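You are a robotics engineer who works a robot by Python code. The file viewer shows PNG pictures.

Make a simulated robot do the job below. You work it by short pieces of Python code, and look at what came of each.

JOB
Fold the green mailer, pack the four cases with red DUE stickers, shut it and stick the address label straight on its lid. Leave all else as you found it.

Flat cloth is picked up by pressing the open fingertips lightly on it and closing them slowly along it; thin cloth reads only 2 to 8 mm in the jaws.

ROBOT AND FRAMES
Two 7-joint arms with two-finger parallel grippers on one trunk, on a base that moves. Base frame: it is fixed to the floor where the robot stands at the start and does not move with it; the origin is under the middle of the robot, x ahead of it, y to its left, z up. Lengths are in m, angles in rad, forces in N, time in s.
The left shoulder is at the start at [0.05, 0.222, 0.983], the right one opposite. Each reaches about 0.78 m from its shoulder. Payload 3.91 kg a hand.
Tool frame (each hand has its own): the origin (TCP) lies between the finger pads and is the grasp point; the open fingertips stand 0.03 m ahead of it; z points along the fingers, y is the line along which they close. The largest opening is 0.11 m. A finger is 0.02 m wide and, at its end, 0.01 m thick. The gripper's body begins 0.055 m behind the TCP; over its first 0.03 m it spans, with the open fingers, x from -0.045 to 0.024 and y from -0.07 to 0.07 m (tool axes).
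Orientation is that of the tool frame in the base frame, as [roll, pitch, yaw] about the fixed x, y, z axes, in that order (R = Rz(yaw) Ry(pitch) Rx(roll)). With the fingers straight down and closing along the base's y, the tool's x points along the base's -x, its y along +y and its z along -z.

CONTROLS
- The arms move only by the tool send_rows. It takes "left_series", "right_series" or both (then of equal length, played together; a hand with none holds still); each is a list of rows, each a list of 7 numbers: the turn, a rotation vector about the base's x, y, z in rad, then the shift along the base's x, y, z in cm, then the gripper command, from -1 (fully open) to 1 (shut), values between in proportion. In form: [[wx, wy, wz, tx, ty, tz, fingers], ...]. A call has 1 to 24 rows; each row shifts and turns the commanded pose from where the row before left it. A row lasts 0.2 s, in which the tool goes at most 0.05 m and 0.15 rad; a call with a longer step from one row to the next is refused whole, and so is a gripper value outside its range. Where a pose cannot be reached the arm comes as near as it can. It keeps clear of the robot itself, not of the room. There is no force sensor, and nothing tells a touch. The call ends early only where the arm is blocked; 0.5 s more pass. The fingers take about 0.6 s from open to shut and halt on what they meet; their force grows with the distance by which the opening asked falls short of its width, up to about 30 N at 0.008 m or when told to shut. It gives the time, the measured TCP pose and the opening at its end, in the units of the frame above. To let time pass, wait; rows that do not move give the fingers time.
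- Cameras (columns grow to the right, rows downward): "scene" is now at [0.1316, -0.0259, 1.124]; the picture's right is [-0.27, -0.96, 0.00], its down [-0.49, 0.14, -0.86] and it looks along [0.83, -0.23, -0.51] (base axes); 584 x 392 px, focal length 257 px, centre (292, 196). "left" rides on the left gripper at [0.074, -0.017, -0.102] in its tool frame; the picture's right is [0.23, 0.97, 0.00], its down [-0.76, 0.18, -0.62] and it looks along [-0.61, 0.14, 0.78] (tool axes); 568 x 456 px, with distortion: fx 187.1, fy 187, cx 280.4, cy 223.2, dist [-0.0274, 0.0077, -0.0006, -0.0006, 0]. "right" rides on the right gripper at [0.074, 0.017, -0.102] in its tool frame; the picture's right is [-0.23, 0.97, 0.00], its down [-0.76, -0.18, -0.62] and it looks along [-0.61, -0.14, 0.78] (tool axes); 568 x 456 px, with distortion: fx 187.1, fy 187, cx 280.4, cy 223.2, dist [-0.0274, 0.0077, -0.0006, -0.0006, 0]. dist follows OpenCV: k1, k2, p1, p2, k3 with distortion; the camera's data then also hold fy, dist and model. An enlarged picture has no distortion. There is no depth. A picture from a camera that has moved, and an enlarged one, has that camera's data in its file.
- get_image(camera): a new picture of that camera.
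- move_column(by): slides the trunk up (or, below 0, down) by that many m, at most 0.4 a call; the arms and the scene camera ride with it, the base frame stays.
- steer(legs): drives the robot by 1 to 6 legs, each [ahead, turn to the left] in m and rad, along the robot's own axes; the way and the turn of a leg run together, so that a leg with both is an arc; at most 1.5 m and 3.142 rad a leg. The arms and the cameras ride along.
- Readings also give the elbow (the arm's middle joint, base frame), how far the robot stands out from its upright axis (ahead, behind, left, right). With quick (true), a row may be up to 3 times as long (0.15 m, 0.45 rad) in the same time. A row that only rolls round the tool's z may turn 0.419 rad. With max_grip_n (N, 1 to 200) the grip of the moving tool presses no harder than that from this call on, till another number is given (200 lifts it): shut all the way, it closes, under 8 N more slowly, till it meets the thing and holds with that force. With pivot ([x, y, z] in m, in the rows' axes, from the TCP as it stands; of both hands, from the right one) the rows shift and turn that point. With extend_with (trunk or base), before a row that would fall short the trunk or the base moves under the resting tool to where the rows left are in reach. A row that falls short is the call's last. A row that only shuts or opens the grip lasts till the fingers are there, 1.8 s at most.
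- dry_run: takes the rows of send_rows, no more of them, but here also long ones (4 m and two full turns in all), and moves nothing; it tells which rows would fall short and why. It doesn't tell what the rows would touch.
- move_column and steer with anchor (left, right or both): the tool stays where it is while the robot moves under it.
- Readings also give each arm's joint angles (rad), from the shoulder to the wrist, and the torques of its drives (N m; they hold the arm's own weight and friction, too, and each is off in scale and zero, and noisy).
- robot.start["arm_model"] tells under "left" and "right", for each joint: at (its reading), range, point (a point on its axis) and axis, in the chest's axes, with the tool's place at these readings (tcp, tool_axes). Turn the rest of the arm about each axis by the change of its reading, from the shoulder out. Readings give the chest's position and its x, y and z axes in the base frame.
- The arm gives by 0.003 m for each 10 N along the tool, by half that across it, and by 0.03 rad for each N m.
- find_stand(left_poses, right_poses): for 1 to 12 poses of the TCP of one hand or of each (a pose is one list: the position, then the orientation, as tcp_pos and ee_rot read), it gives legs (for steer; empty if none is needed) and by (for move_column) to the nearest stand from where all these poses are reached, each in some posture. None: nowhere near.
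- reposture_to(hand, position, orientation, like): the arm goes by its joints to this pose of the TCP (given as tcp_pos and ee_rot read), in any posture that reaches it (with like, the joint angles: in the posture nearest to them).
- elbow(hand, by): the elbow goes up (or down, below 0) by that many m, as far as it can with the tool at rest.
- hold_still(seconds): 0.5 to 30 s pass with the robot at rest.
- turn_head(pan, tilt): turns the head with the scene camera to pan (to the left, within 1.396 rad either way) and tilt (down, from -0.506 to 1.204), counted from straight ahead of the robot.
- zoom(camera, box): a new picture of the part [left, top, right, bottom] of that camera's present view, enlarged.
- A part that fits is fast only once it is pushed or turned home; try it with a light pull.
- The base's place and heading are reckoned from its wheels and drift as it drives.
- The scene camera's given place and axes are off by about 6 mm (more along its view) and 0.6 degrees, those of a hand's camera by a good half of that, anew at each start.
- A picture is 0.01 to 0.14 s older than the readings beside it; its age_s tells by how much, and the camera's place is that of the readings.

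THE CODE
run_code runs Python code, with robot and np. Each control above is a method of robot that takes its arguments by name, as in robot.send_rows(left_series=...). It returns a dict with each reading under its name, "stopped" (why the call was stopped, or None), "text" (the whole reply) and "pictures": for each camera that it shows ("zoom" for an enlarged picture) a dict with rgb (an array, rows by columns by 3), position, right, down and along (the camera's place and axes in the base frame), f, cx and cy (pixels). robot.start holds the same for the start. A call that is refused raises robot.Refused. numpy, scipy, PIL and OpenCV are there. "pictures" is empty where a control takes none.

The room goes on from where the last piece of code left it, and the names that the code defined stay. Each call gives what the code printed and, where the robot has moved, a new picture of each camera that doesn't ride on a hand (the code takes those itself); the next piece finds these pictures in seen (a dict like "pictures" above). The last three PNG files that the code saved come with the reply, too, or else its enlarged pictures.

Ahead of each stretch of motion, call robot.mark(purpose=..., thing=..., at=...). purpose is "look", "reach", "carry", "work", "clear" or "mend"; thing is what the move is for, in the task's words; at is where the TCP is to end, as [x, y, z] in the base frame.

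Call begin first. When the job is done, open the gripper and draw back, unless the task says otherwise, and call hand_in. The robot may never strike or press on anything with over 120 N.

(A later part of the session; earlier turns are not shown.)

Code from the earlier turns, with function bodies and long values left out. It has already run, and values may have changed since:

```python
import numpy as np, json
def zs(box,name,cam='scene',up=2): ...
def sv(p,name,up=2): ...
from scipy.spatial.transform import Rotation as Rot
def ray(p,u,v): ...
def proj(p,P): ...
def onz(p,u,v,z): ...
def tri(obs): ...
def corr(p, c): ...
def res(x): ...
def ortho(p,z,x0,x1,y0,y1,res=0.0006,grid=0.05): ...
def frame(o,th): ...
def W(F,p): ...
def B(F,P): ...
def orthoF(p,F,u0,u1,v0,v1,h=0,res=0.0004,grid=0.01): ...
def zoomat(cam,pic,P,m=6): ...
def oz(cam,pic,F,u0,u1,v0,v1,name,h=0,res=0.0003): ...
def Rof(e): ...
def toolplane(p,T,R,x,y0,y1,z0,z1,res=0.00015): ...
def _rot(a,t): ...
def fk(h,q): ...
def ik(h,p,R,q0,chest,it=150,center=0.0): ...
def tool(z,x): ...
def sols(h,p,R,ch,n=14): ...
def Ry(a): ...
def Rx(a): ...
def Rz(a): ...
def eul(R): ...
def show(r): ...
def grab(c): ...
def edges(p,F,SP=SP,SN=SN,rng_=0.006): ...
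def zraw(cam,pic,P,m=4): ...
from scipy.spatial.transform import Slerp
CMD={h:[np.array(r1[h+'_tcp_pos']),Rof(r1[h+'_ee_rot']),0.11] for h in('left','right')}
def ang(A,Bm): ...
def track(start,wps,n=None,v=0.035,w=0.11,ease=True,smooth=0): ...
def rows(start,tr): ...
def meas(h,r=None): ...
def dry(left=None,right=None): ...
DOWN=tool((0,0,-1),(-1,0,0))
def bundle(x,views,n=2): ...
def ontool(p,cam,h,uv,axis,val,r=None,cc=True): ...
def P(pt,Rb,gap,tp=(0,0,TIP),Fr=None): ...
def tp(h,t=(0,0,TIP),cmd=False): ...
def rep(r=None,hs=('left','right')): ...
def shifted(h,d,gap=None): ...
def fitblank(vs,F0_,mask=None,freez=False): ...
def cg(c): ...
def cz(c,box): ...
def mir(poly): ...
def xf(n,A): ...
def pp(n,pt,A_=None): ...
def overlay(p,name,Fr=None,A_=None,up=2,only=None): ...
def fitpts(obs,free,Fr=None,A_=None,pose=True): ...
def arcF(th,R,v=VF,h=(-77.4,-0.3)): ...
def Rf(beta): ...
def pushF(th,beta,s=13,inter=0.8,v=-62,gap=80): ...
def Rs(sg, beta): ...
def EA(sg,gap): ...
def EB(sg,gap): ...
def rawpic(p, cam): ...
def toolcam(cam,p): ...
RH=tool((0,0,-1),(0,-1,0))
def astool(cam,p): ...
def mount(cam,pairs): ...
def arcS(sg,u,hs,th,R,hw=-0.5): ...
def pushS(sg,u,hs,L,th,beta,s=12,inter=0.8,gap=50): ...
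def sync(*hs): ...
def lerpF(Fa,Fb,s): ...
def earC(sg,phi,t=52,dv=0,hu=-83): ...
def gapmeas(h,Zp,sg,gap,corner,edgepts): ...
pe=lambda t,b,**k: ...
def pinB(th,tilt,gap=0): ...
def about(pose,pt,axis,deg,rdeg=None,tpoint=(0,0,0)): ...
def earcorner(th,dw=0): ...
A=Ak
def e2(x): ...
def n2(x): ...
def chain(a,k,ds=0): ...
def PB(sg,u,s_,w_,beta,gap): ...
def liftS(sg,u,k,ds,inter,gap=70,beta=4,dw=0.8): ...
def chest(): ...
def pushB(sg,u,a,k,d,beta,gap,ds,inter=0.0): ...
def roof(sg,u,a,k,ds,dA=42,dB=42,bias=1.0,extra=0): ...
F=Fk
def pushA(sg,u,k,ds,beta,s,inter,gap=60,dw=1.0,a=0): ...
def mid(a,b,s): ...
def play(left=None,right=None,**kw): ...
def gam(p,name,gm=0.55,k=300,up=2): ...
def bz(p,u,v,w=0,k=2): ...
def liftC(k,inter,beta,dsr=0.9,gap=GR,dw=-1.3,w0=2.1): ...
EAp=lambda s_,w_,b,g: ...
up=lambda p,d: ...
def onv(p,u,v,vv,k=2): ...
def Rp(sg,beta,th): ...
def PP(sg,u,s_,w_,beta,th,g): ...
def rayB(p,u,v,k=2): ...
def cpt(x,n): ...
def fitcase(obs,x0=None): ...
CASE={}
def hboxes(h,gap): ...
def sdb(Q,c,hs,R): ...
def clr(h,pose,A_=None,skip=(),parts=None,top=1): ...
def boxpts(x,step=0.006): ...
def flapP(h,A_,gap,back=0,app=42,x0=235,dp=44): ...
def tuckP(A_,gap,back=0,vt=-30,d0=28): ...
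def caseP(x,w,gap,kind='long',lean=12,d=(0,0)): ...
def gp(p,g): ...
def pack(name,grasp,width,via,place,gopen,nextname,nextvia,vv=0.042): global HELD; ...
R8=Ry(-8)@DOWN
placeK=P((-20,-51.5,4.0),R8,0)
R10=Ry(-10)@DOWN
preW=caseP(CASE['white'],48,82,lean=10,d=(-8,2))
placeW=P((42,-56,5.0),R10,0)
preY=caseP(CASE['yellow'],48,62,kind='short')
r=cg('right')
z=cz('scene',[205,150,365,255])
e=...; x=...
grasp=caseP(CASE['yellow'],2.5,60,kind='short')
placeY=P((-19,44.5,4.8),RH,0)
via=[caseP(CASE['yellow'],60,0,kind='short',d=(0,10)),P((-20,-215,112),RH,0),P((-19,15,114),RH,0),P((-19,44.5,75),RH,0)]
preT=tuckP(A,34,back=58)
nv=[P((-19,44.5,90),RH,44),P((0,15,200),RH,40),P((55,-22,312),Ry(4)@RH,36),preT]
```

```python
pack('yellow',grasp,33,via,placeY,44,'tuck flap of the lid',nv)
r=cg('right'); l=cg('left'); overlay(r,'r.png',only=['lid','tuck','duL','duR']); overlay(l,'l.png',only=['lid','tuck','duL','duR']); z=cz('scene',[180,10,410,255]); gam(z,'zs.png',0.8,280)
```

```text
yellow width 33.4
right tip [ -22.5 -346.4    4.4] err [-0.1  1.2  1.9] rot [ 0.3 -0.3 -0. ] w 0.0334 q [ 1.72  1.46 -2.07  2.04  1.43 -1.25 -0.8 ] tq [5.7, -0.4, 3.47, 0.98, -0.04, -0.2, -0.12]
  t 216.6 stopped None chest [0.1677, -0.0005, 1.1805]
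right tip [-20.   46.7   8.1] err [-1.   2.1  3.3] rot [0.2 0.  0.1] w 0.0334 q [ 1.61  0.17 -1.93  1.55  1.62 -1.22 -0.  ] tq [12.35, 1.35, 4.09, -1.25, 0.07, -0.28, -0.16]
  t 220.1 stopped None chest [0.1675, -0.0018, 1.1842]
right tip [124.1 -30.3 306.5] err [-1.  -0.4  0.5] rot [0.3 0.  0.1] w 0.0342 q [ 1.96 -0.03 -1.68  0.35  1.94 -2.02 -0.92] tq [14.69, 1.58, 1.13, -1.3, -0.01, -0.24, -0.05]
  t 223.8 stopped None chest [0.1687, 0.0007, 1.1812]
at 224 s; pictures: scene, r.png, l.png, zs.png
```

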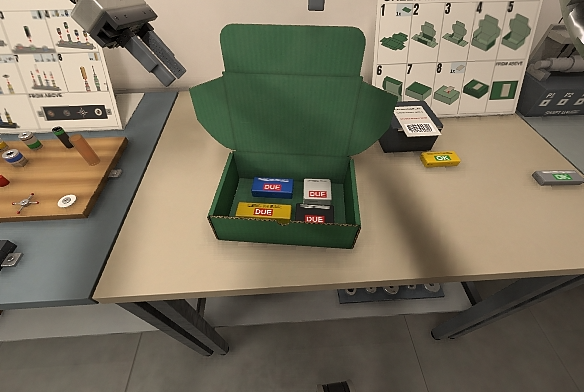

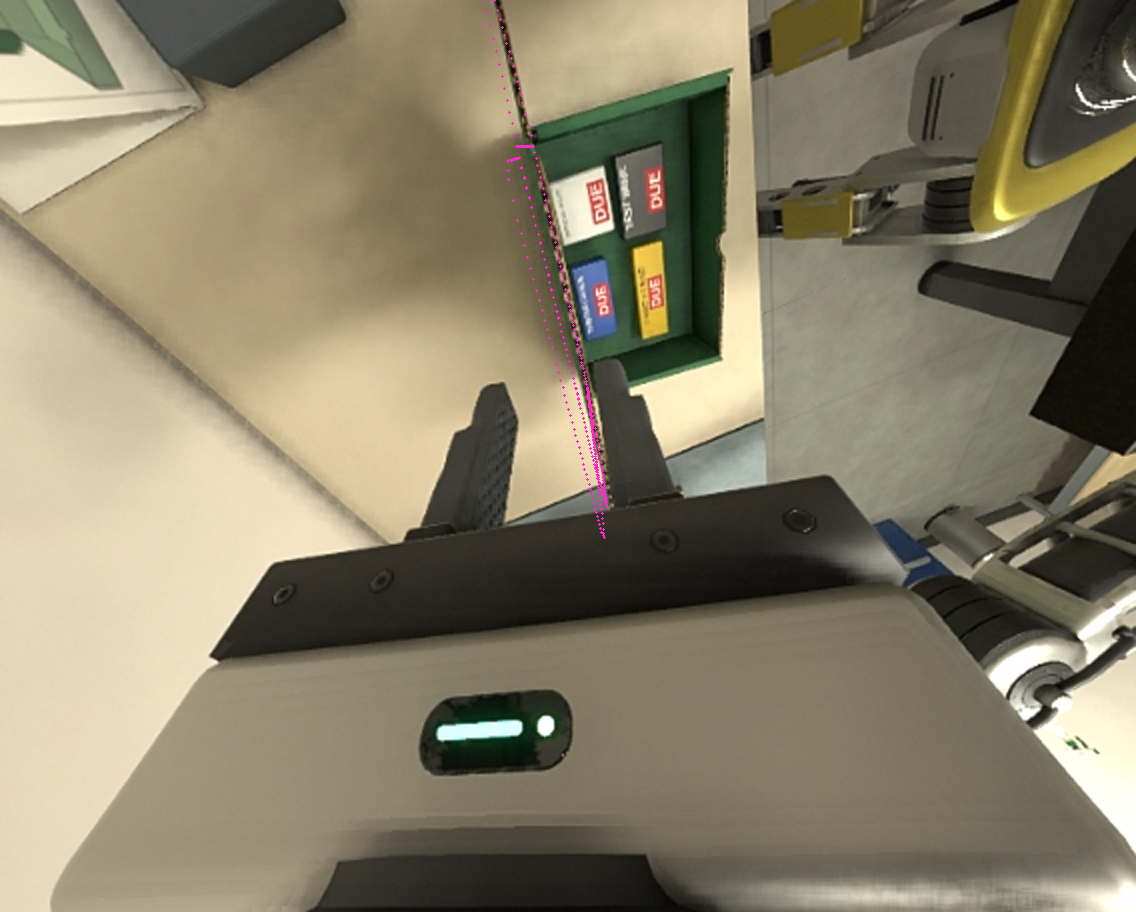

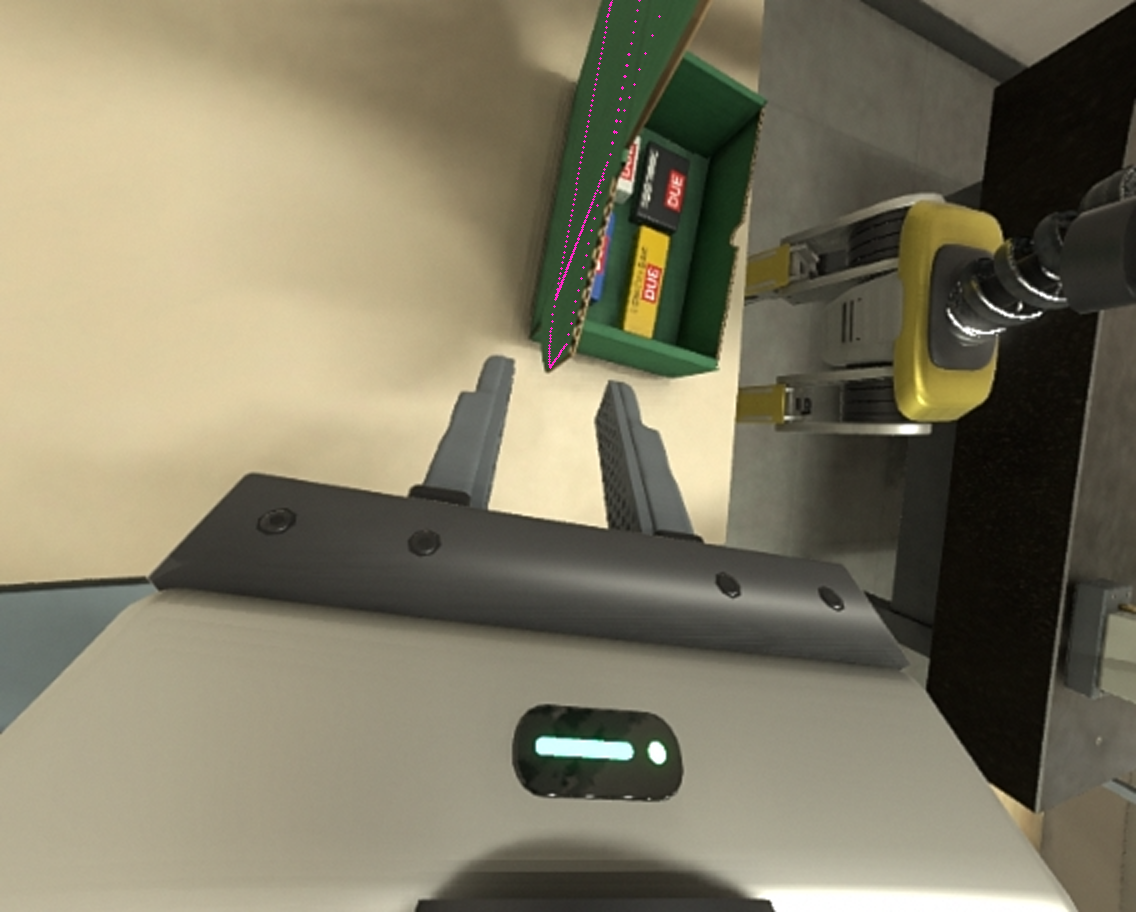

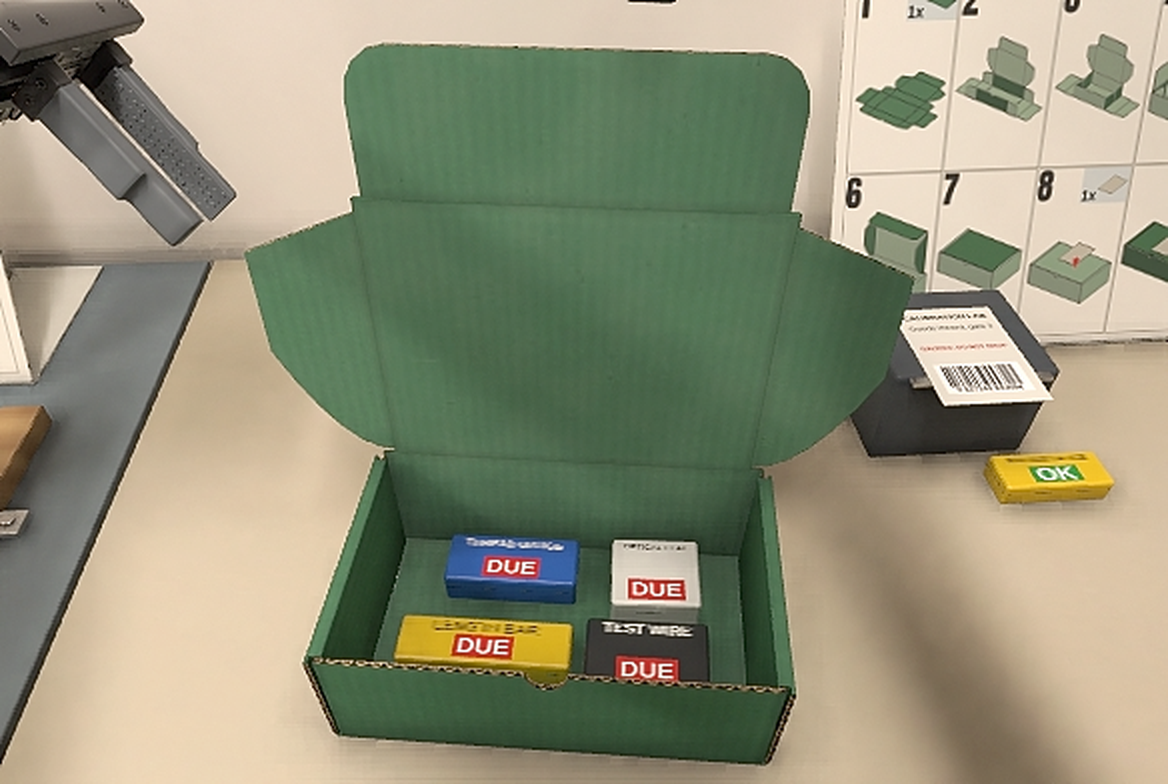

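```python
obs=[(z,'lid',(304,111.4,0),(352,198)),(z,'lid',(304,-111.4,0),(802,213)),(z,'duL',(276,175.3,0),(245,254)),(z,'duR',(276,-175.3,0),(914,280)),(z,'back',(151.7,120,0),(384,451)),
(z,'soL',(-80.5,196.1,-1.3),(307,662)),(z,'soR',(-80.5,-196.1,-1.3),(794,695)),(z,'soL',(-80.5,122.6,-1.3),(336,735)),(z,'soR',(-80.5,-122.6,-1.3),(771,759)),
(l,'duL',(276,175.3,-1.3),(573,352)),(l,'duL',(216,175.3,-1.3),(549,370)),(l,'soL',(-80.5,196.1,-1.3),(718,368)),(l,'soR',(-80.5,-196.1,-1.3),(766,101)),(l,'floor',(80.5,123.9,-2),(530,337)),
(r,'soR',(-80.5,-196.1,-1.3),(732,69)),(r,'soL',(-80.5,196.1,-1.3),(722,358))]
Fk,Ak=fitpts(obs,['back','lid'])
# tuck's top edge seen edge-on by the right camera
for q in [(505,25),(560,265),(608,500)]:
    o,d=ray(r,q[0]/2,q[1]/2); o=B(Fk,o)*1000; d=d@Fk['R']; 
    print([(o+d*(w_-o[2])/d[2]).round(1).tolist() for w_ in (288,222)])
print('model',pp('tuck',(371,-30,-1.3),Ak),pp('tuck',(304,-30,-1.3),Ak),pp('lid',(151.7,-30,-1.3),Ak))
```

```text
pose [4.1 0.1 0.2] {'back': np.float64(85.4), 'lid': np.float64(-1.3)} res [ 2.  5. -6.  5.  1. -0. -4. -1. -0.  1. -0. -1. -2. -4.  2. -0. -6.  4.
  0. -5. -0. -2.  3. -3.  3. -3. -0. -1. -1. -1.  1. -1.]
[[105.4, -136.7, 288.0], [97.7, -149.4, 222.0]]
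[[105.2, -72.5, 288.0], [97.5, -57.3, 222.0]]
[[108.1, 60.7, 288.0], [101.5, 133.6, 222.0]]
model [107.7121 -30.     289.1883] [100.8032 -30.     222.5455] [ 85.0982 -30.      71.0574]
at 224 s; pictures: none, as the robot has not moved
```

```python
F.update(Fk); A.update(back=85.4,lid=-0.7)
OFF={'left':np.array([2.4,-1.0,0]),'right':np.array([1.0,0,-1.0])}
def off(h,p): return [p[0]+F['R']@OFF[h]/1000,p[1],p[2]]
APP=36
FP=lambda h,a,g,back=0: off(h,flapP(h,a,g,back,app=APP))
TP=lambda a,g,back=0: off('right',tuckP(a,g,back))
aR=track(CMD['right'],[TP(A,34,48),TP(A,26,0)],n=5); aL=track(CMD['left'],[FP('left',A,36,55),FP('left',A,26,0)],n=5)
tw=track(TP(A,0),[TP(dict(A,tuck=t_),0) for t_ in range(6,103,6)],w=0.14)
bk=track(tw[-1],[TP(dict(A,tuck=t_),0) for t_ in range(96,53,-6)],w=0.14)
A5=dict(A,tuck=54)
out=[TP(A5,30,20),TP(A5,32,58)]
preF=FP('right',A5,36,66)
midp=P((48,-150,272),Slerp([0,1],Rot.from_matrix([F['R'].T@out[1][1],F['R'].T@preF[1]]))(0.45).as_matrix(),34)
go=track(gp(bk[-1],28),out+[midp,preF],smooth=1,w=0.13)
print([clr('right',p)[0] for p in aR],[clr('left',p)[0] for p in aL],len(tw),len(bk))
print([clr('right',p,A5)[0] for p in go])
seqF=[dict(A5,duL=f,duR=f) for f in (0,24,48,72,96)]+[dict(A5,duL=96,duR=96,lid=l_) for l_ in (12,24,32,38)]
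for h in('left','right'): print(h,[clr(h,FP(h,a,3),a,skip=('duL','duR'))[0] for a in seqF])
dry(left=[aL[-1]]+[FP('left',a,3) for a in seqF])
dry(right=[aR[-1]]+tw[3::4]+[tw[-1],bk[-1]]+out+[midp,preF]+[FP('right',a,3) for a in seqF])
```

```text
[(15.8, 'f+', 'tuck'), (15.3, 'f+', 'tuck'), (12.9, 'f+', 'tuck'), (11.3, 'F+', 'tuck'), (10.6, 'F+', 'tuck')] [(22.0, 'f+', 'duL'), (14.7, 'f+', 'duL'), (12.0, 'f+', 'duL'), (10.1, 'F+', 'duL'), (9.3, 'F+', 'duL')] 14 7
[(13.4, 'f-', 'tuck'), (13.9, 'f+', 'tuck'), (18.0, 'f-', 'tuck'), (17.0, 'f-', 'tuck'), (19.1, 'f+', 'tuck'), (28.3, 'f+', 'tuck'), (40.5, 'f+', 'tuck'), (47.8, 'f+', 'tuck'), (38.5, 'f-', 'duR'), (28.0, 'f-', 'duR'), (25.1, 'f-', 'duR'), (25.2, 'f+', 'duR')]
left [(33.6, 'f+', 'lid'), (32.8, 'f+', 'lid'), (32.3, 'f+', 'lid'), (32.2, 'f+', 'lid'), (21.9, 'palm', 'tuck'), (22.2, 'palm', 'tuck'), (22.6, 'palm', 'tuck'), (22.9, 'palm', 'tuck'), (23.1, 'palm', 'tuck')]
right [(34.6, 'f+', 'lid'), (34.2, 'f+', 'lid'), (26.1, 'palm', 'tuck'), (14.8, 'palm', 'tuck'), (2.8, 'palm', 'tuck'), (3.1, 'palm', 'tuck'), (3.4, 'palm', 'tuck'), (3.5, 'palm', 'tuck'), (3.7, 'palm', 'tuck')]
every row is in reach
every row is in reach
at 224 s; pictures: scene
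```

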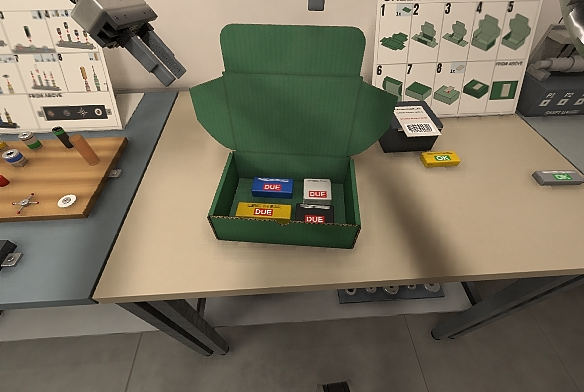

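```python
FP=lambda h,a,g,back=0: off(h,flapP(h,a,g,back,app=APP,x0=229,dp=47))
aL=track(CMD['left'],[FP('left',A,36,55),FP('left',A,24,0)],n=6); aR=track(CMD['right'],[TP(A,34,48),TP(A,24,0)],n=6)
preF=FP('right',A5,36,64)
go=track(gp(bk[-1],28),out+[midp,preF],smooth=1,w=0.13)
robot.mark(purpose='reach',thing='tuck flap and left dust flap of the lid',at=aR[-1][0].round(3).tolist())
r_=play(left=aL+[gp(aL[-1],0)],right=aR+[gp(aR[-1],0)],max_grip_n=15)
if all(0.001<r_[h+'_grip_width']<0.006 for h in('left','right')):
    robot.mark(purpose='work',thing='tuck flap of the lid (fold it forward)',at=tw[-1][0].round(3).tolist())
    play(right=tw)
    Smid=cg('scene')
    robot.mark(purpose='clear',thing='tuck flap of the lid',at=out[1][0].round(3).tolist())
    play(right=bk+[gp(bk[-1],28)],quiet=True)
    robot.mark(purpose='reach',thing='right dust flap of the lid',at=preF[0].round(3).tolist())
    play(right=go); overlay(Smid,'smid.png',A_=dict(A,tuck=102),only=['floor','front','lid','tuck','duL','duR'])
r=cg('right'); s=cg('scene'); overlay(r,'r.png',A_=A5,only=['lid','tuck','duL','duR','soR']); overlay(s,'s.png',A_=A5,only=['floor','front','lid','tuck','duL','duR'])
```

```text
left tip [ 92.1 158.8 149. ] err [-2.4  1.4  0.9] rot [-0.   0.4 -0.1] w 0.0023 q [ 1.73  0.38 -1.94  0.85 -0.61  1.42 -1.42] tq [15.4, -0.92, 4.59, -1.96, 0.5, -0.07, -0.08]
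right tip [101.3 -29.3 251.6] err [-1.4  0.6  2. ] rot [ 0.2  0.1 -0. ] w 0.0023 q [ 1.94  0.23 -1.73  0.97  1.98 -1.77 -0.62] tq [13.92, 1.43, 3.19, -2.66, -0.08, -0.23, -0.09]
  t 226.4 stopped None chest [0.1688, 0.0009, 1.1827]
 left tip [ 93.2 160.2 147.2] err [-1.6  2.8 -0.9] rot [-0.1 -0.3  0.1] w 0.0023 q [ 1.73  0.39 -1.94  0.86 -0.62  1.41 -1.42] tq [14.53, -0.5, 4.63, -1.44, 0.5, 0.53, 0.02]
right tip [ 72.8 -28.7 220.1] err [0.5 0.9 1.8] rot [-0.1  0.6  0.9] w 0.0026 q [ 1.98  0.05 -2.4   2.12  0.33 -1.98  0.92] tq [11.86, 2.21, 2.35, -3.44, -1.03, -1.65, -0.22]
  t 229.6 stopped None chest [0.1683, -0.0004, 1.1805]
 left tip [ 92.7 160.2 147. ] err [-2.   2.8 -1. ] rot [ 0.1 -0.   0.1] w 0.0023 q [ 1.73  0.38 -1.94  0.85 -0.62  1.42 -1.42] tq [15.09, -0.51, 4.78, -1.7, 0.56, -0.01, -0.05]
right tip [  98.5 -194.3  199.6] err [0.5 1.5 0.9] rot [ 0.5 -0.1  0.1] w 0.0356 q [ 1.85  1.05 -1.78  1.45  2.28 -1.34 -1.01] tq [10.06, -1.45, 4.02, -1.5, 0.47, 0.06, -0.04]
  t 234.9 stopped None chest [0.1675, 0.001, 1.1812]
at 235 s; pictures: scene, smid.png, r.png, s.png
```

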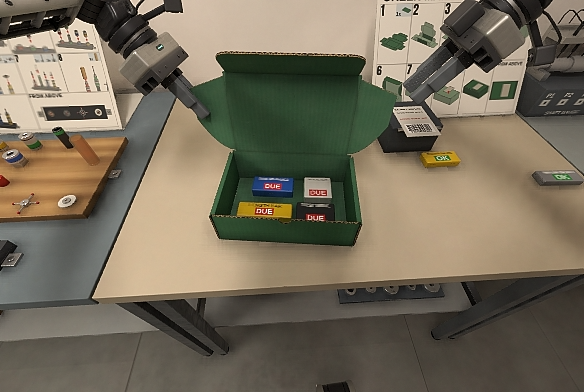

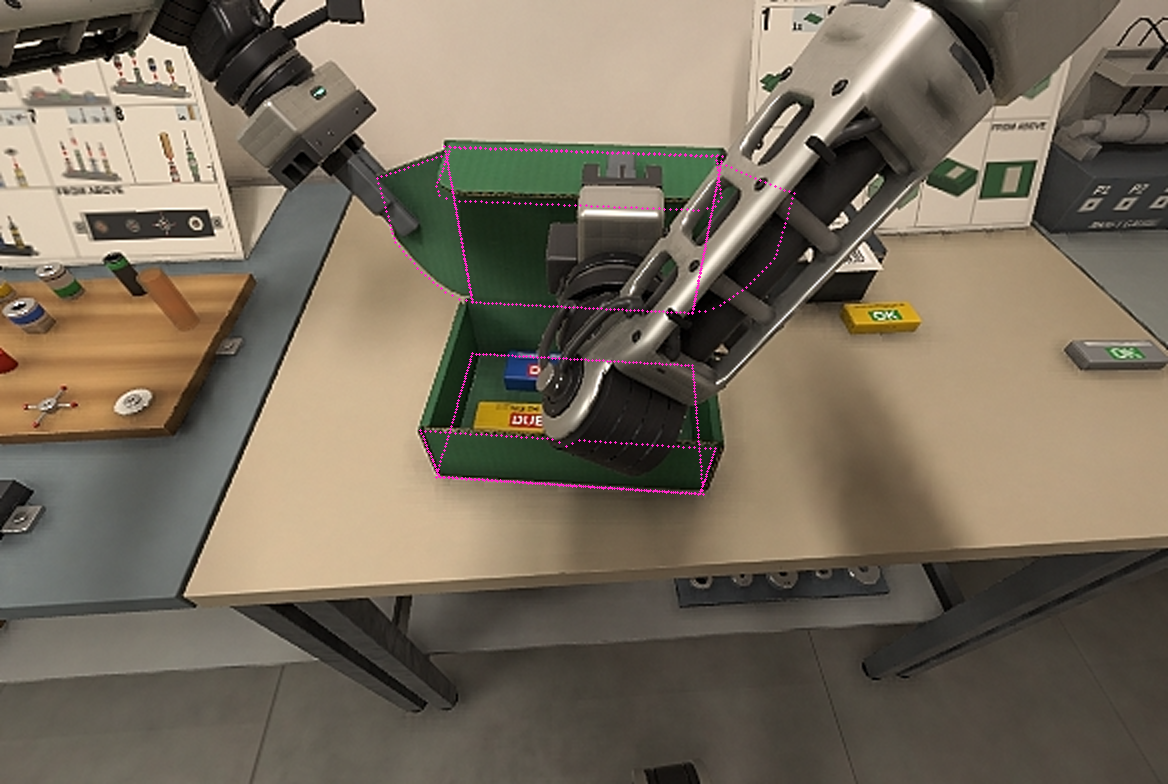

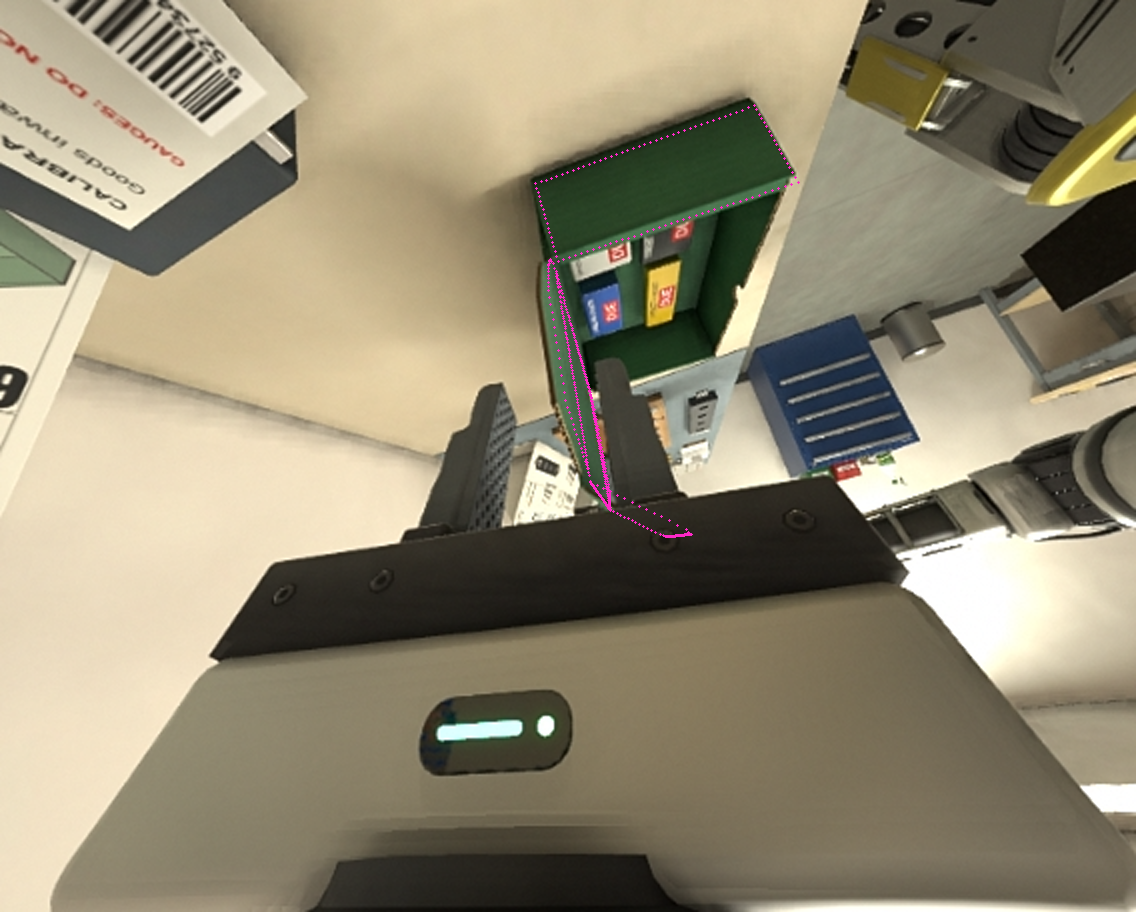

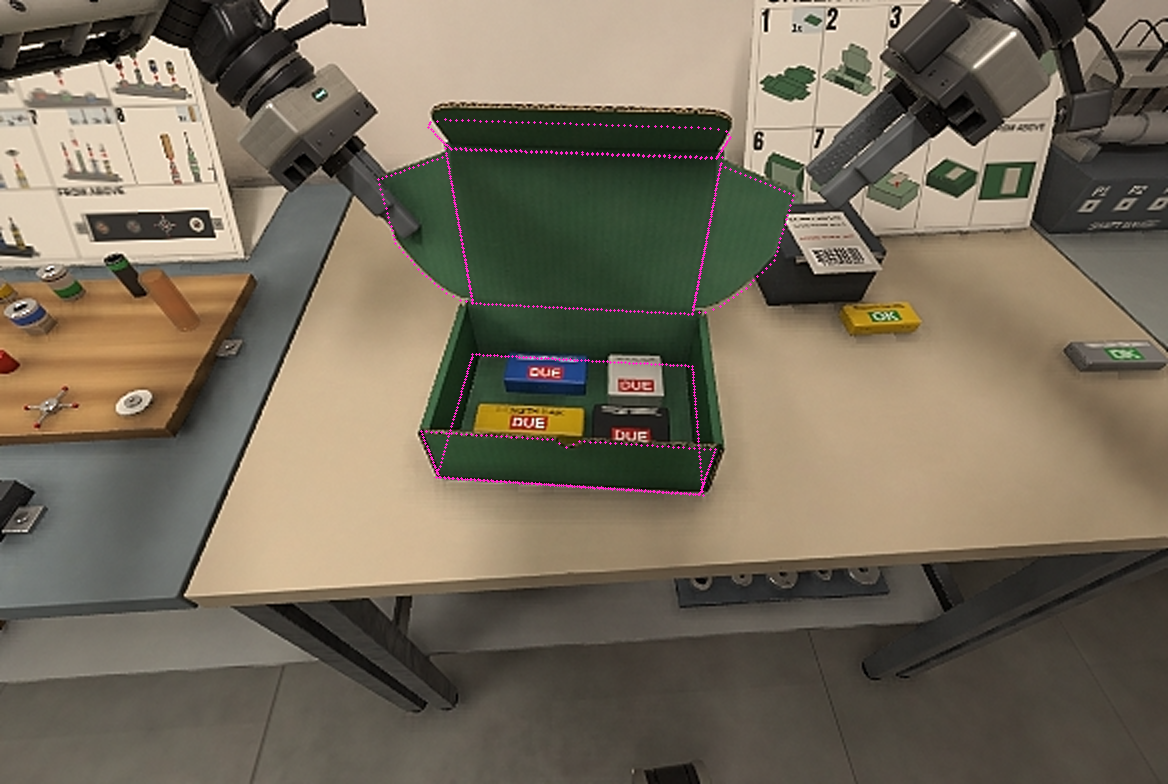

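```python
LabR4=cz('right',[0,0,170,150])
z=cz('scene',[180,30,410,255]); gam(z,'zs.png',0.8,280); zr=cz('right',[240,30,420,270]); gam(zr,'zr.png',0.8,280); l=cg('left'); overlay(l,'l.png',A_=dict(A,tuck=44),only=['lid','tuck','duL','soL','front'])
```

```text
at 235 s; pictures: zs.png, zr.png, l.png
```

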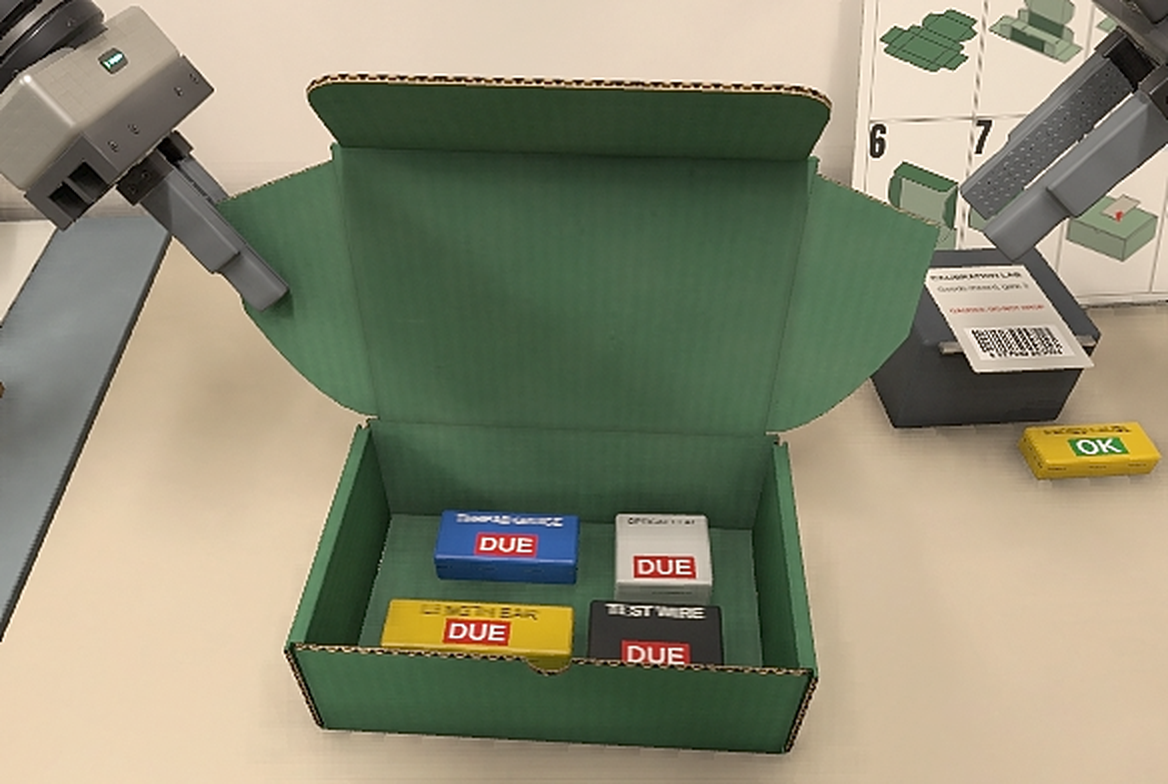

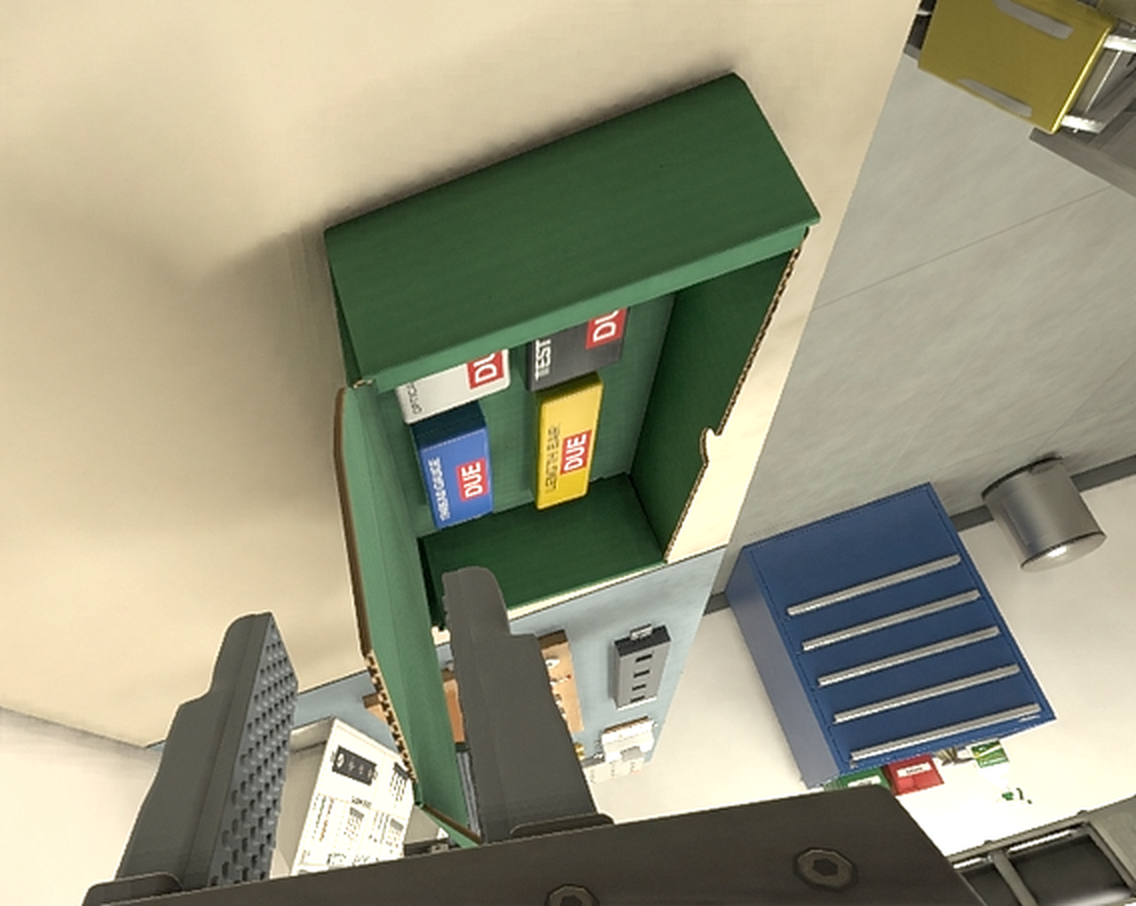

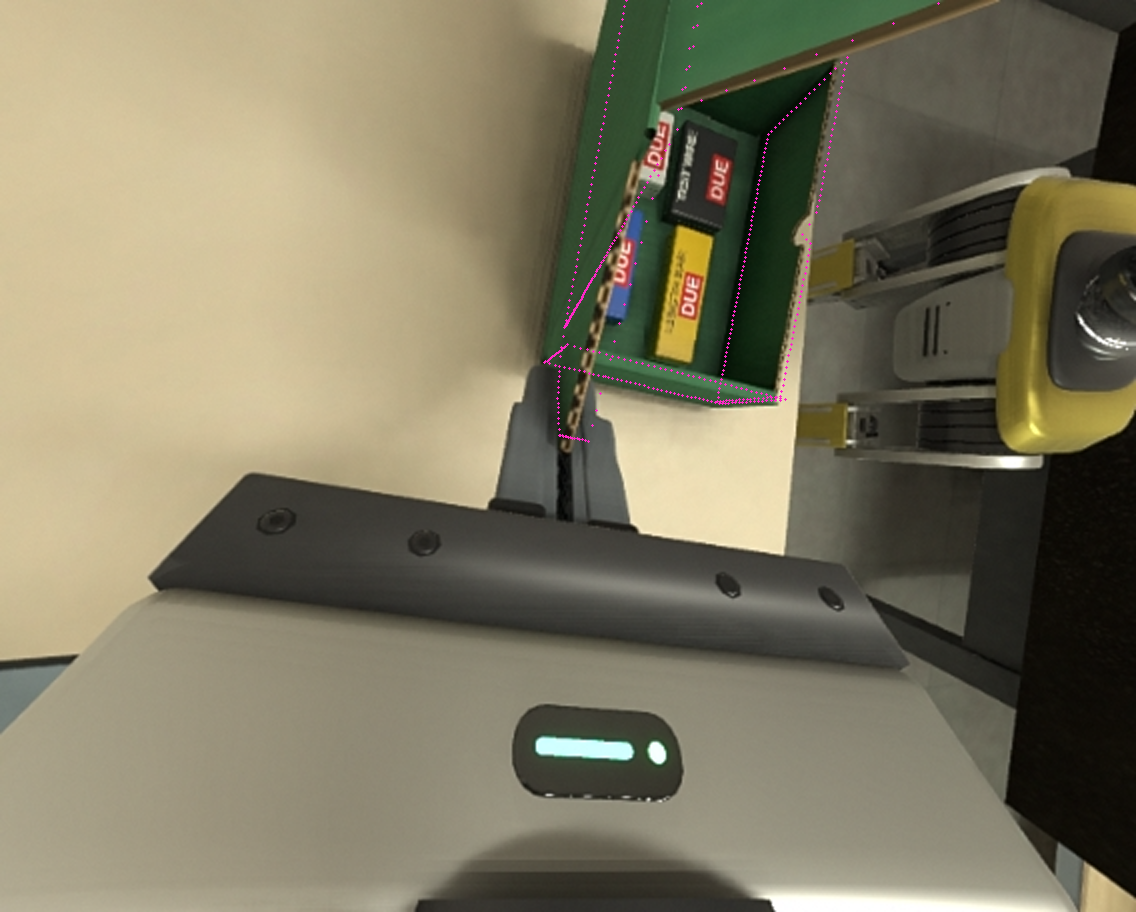

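```python
oS=[(z,'lid',(304,111.4,0),(331,146)),(z,'lid',(304,-111.4,0),(819,158)),(z,'duR',(276,-175.3,0),(940,226)),(z,'back',(151.7,120,0),(367,421)),(z,'back',(151.7,-120,0),(778,436)),
(z,'soL',(-80.5,196.1,-1.3),(287,649)),(z,'soR',(-80.5,-196.1,-1.3),(816,679)),(z,'soL',(-80.5,122.6,-1.3),(322,726)),(z,'soR',(-80.5,-122.6,-1.3),(789,749)),(z,'tuck',(371,90,-1.3),(335,76)),(z,'tuck',(371,-90,-1.3),(805,88))]
oL=[(l,'duL',(276,175.3,-1.3),(566,449)),(l,'soL',(-80.5,196.1,-1.3),(779,402)),(l,'soR',(-80.5,-196.1,-1.3),(840,62)),(l,'floor',(80.5,123.9,-2),(540,361)),(l,'lid',(304,111.4,-1.3),(650,131)),(l,'tuck',(304,107,-1.3),(662,104))]
oR=[(zr,'floor',(80.5,-123.5,-2),(325,232)),(zr,'floor',(-80.5,-123.5,-2),(735,73)),(zr,'soR',(-80.5,-196.1,-1.3),(820,217)),(zr,'soR',(80.5,-196.1,-1.3),(361,377)),(zr,'duR',(276,-175.3,-1.3),(367,654)),(zr,'lid',(304,-111.4,-1.3),(418,804)),(zr,'duR',(155,-124,-1.3),(343,389))]
A.update(tuck=44)
Fk,Ak=fitpts(oS+oL+oR,['back','lid','tuck','duL','duR'])
for o in(oS,oL,oR): fitpts(o,[],Fr=Fk,A_=Ak)
```

```text
pose [ 2.2 -1.2  0.7] {'back': np.float64(83.1), 'lid': np.float64(1.8), 'tuck': np.float64(46.8), 'duL': np.float64(-1.7), 'duR': np.float64(2.1)} res [  3.   5.  -6.   7.  -3.   5.   0.  -1.  -1.   0.  -0.   2.  -2.  -2.
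  -1.   4.  -4.   6.   0.   0.  -9.  -1.   2. -11.   6.  -4.  10. -14.
   3.   5.   7.  -8.  -1.  -4.  -3.   5.   2.   4.  -1.  11.   3.  11.
  -1.  -2.  -6.  -3.   2.   7.]
pose [ 1.1 -1.1  0.1] {} res [ 5.  4. -4.  5. -1.  3.  2. -2.  0. -1.  3.  0.  0. -4.  2.  3. -2.  4.
  4. -1. -7. -2.]
pose [-0.5  2.8 -0.6] {} res [-3. -5.  4.  1. 10. -8.  2.  7.  3. -0. -5.  4.]
pose [-0.3 -2.1 -0. ] {} res [-4. -0.  5. -2.  2.  5.  3.  6. -2. -5. -6. -4.  2.  2.]
at 235 s; pictures: none, as the robot has not moved
```

```python
F.update(Fk); A.update(back=84,lid=0.9,tuck=46,duL=0,duR=0)
OFF['left']=np.array([1.5,0,0.5]); OFF['right']=np.array([-0.8,-3.4,-0.5])
def ride(h,pose0,n,A0,A1,dz=0):
    "carry the pose along with panel n from angles A0 to A1"
    R0,t0=xf(n,A0); R1,t1=xf(n,A1); q=B(F,pose0[0])*1000-OFF[h]
    q1=R1@(R0.T@(q-t0))+t1+OFF[h]+[0,0,dz]; R=F['R']@R1@R0.T@F['R'].T@pose0[1]
    return [W(F,q1/1000),R,pose0[2]]
pR=FP('right',A,0); aR=track(CMD['right'],[FP('right',A,34,45),FP('right',A,24,0)],n=5)
def states(lmax):
    ph=[2.5,8,15.5,23,31,39,47,55,63,71,79,86,92,96,97]; ll=[0]*12+[1,3,7]+list(np.linspace(14,lmax-2.5,int(np.ceil((lmax-16.5)/7.5))+1))+[lmax]
    ph=ph+[97]*(len(ll)-len(ph)); return [dict(A,duL=p_,duR=p_,lid=A['lid']+l_) for p_,l_ in zip(ph,ll)]
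for lmax in (44,40):
    ST=states(lmax)
    tL=[ride('left',CMD['left'],'duL',A,a,-min(1.5,0.3*i)) for i,a in enumerate(ST)]; tR=[ride('right',pR,'duR',A,a,-min(1.5,0.3*i)) for i,a in enumerate(ST)]
    print(len(ST),min(clr('left',p,a,skip=('duL',))[0] for p,a in zip(tL,ST)),min(clr('right',p,a,skip=('duR',))[0] for p,a in zip(tR,ST)))
    dry(left=[CMD['left']]+tL,right=[pR]+tR)
```

```text
21 (7.1, 'palm', 'soL') (14.9, 'f-', 'stR')
left hand would fall short: row 21, 22 (row 21: joint 3, 5 at its end (1 is at the shoulder); short by 0.004 m and 0.035 rad; another posture of the arm reaches the last pose; with extend_with the robot looks for a place from which the rows are in reach)
21 (16.8, 'palm', 'soL') (18.8, 'palm', 'tuck')
every row is in reach
at 235 s; pictures: scene
```

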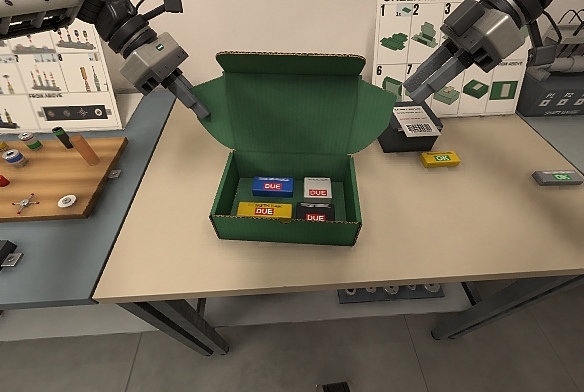

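```python
A0=dict(A); pL=[CMD['left'][0].copy(),CMD['left'][1].copy(),0.0]
ph=[2.5,8,15.5,23,31,39,47,55,63,71,79,86,92,96,97]
ST=[dict(A0,duL=p_,duR=p_) for p_ in ph]
tL=[ride('left',pL,'duL',A0,a,-min(1.5,0.3*i)) for i,a in enumerate(ST)]; tR=[ride('right',pR,'duR',A0,a,-min(1.5,0.3*i)) for i,a in enumerate(ST)]
robot.mark(purpose='reach',thing='right dust flap of the lid',at=pR[0].round(3).tolist())
r_=play(right=aR+[pR],max_grip_n=15)
if 0.001<r_['right_grip_width']<0.006:
    robot.mark(purpose='work',thing='dust flaps of the lid (fold them in)',at=tR[-1][0].round(3).tolist())
    play(left=tL,right=tR); A.update(ST[-1])
r=cg('right'); l=cg('left'); s=cg('scene'); on=['lid','tuck','duL','duR','stR','stL','front']
overlay(r,'r.png',only=on); overlay(l,'l.png',only=on); z=cz('scene',[170,30,410,255]); gam(z,'zs.png',0.8,280)
```

```text
left tip [ 92.4 160.1 147. ] err [-2.1  2.8 -1. ] rot [ 0.1 -0.1  0. ] w 0.0023 q [ 1.73  0.39 -1.94  0.85 -0.62  1.42 -1.42] tq [15.3, -0.33, 4.86, -1.69, 0.53, 0.01, -0.01]
right tip [  93.2 -161.1  147.5] err [ 0.4  0.6 -0. ] rot [0.4 0.1 0.3] w 0.0021 q [ 1.77  1.   -1.84  1.49  2.27 -1.18 -1.02] tq [10.74, -0.63, 4.17, -1.01, 0.51, -0.02, -0.13]
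  t 238.0 stopped None chest [0.1679, -0.0009, 1.1796]
 left tip [ 47.7 106.9 153. ] err [-2.2  1.7  2.4] rot [-0.1 -0.4  0. ] w 0.0023 q [ 2.21  0.29 -2.24  1.87 -1.68  0.9   1.52] tq [9.73, 0.14, 4.58, -1.9, 0.15, -0.24, 0.03]
right tip [  44.9 -107.   152.4] err [-1.6  2.1  2.3] rot [-0.1 -0.2  0.2] w 0.0027 q [ 2.05  0.64 -2.02  2.11  1.28 -1.35  1.8 ] tq [9.06, 0.56, 2.93, -3.57, -0.49, -0.65, -0.02]
  t 241.5 stopped None chest [0.168, 0.0003, 1.1809]
at 241 s; pictures: scene, r.png, l.png, zs.png
```

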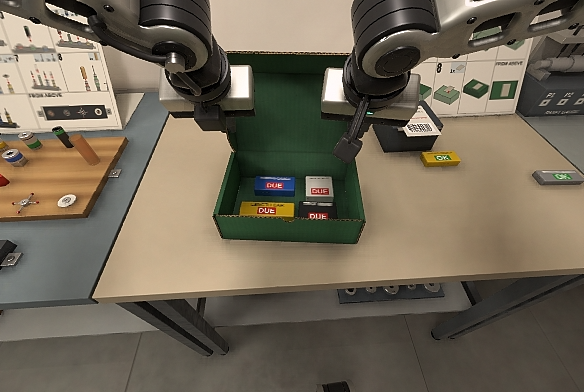

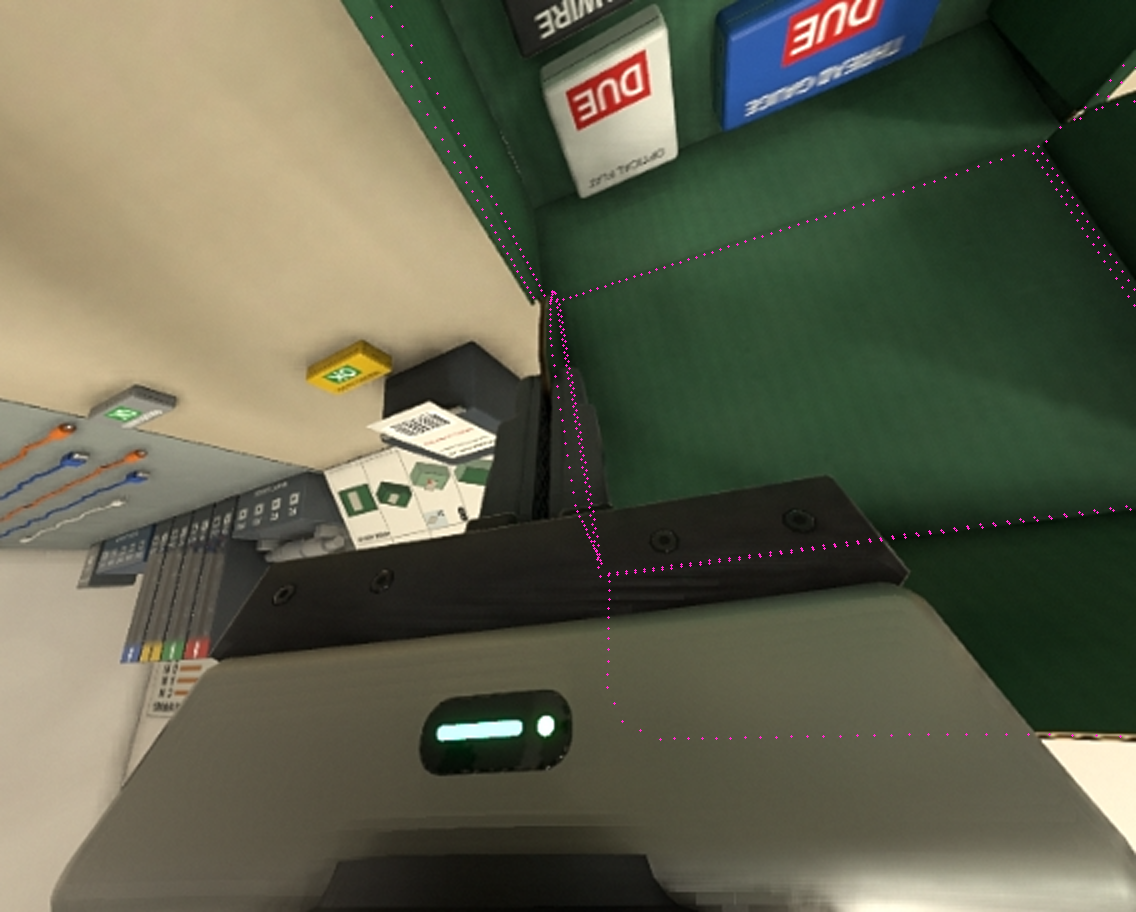

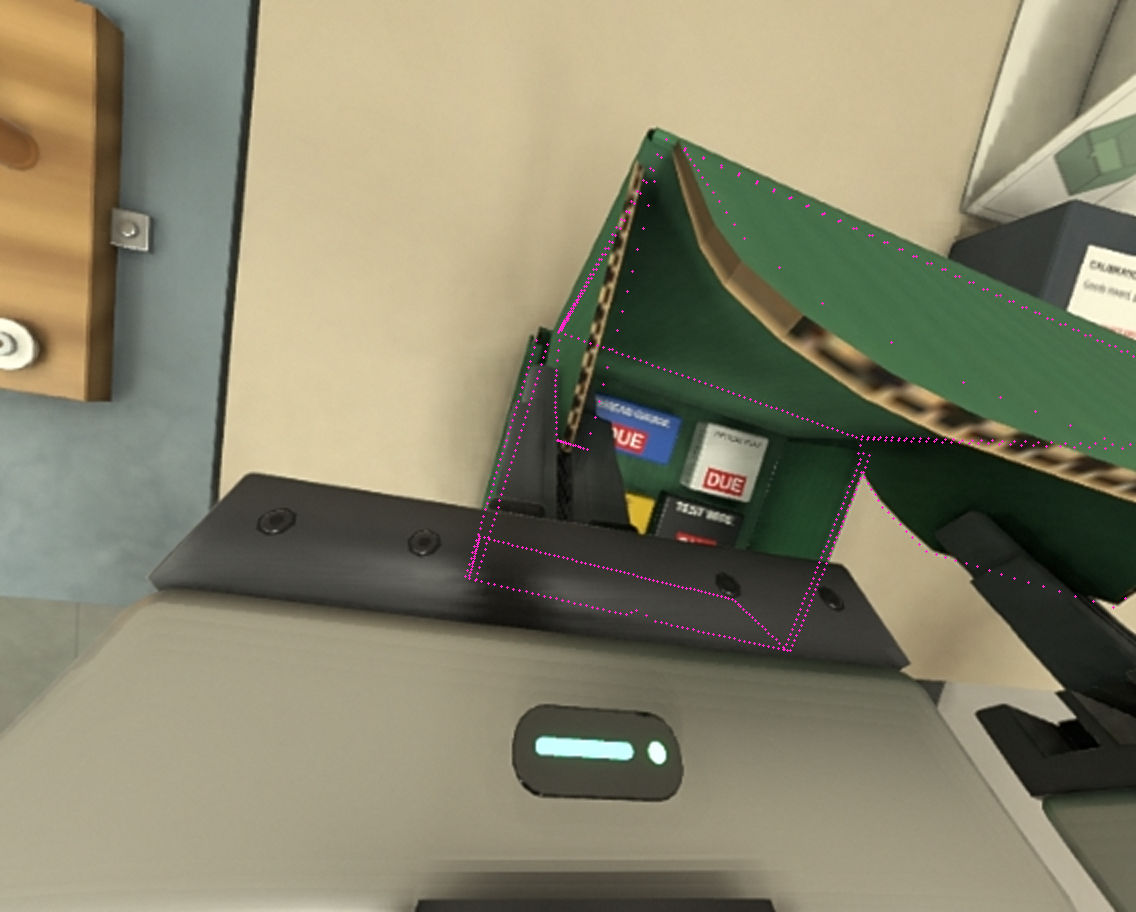

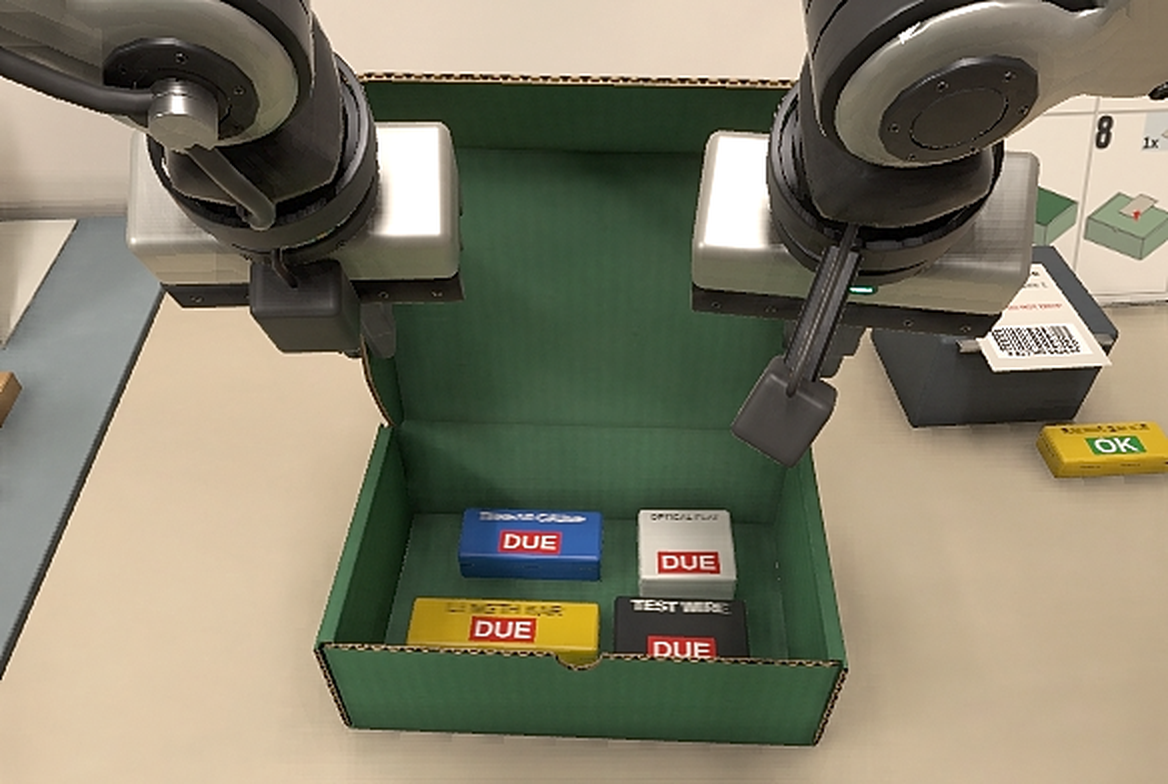

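```python
A1=dict(A); pL=CMD['left'][:]; pR=CMD['right'][:]
ll=[2,7,13.5,20.5,27,32.5,36.5,38]
ST=[dict(A1,lid=A1['lid']+l_) for l_ in ll]
tL=[ride('left',pL,'lid',A1,a) for a in ST]; tR=[ride('right',pR,'lid',A1,a) for a in ST]
robot.mark(purpose='work',thing='lid of the mailer (dust flaps into the box)',at=tR[-1][0].round(3).tolist())
play(left=tL,right=tR); A.update(ST[-1])
r=cg('right'); l=cg('left'); s=cg('scene')
overlay(r,'r.png',only=on); overlay(l,'l.png',only=on); z=cz('scene',[170,60,410,255]); gam(z,'zs.png',0.8,280)
```

```text
left tip [  5.9 106.7 113. ] err [-3.4  1.6  2.7] rot [ 0.2 -0.5 -0.2] w 0.0024 q [ 2.02  0.08 -2.53  2.28 -2.86  1.48  2.66] tq [7.64, -0.05, 2.22, 1.0, 0.29, -0.6, 0.08]
right tip [   5.4 -109.7  111.3] err [-0.4 -0.7  2.3] rot [-0.1 -0.5  0.4] w 0.0024 q [ 1.79  0.31 -2.36  2.4   0.41 -1.92  2.59] tq [10.47, 2.07, 2.28, 1.52, -0.53, -1.26, -0.12]
  t 243.6 stopped None chest [0.1678, 0.0, 1.1807]
at 244 s; pictures: scene, r.png, l.png, zs.png
```

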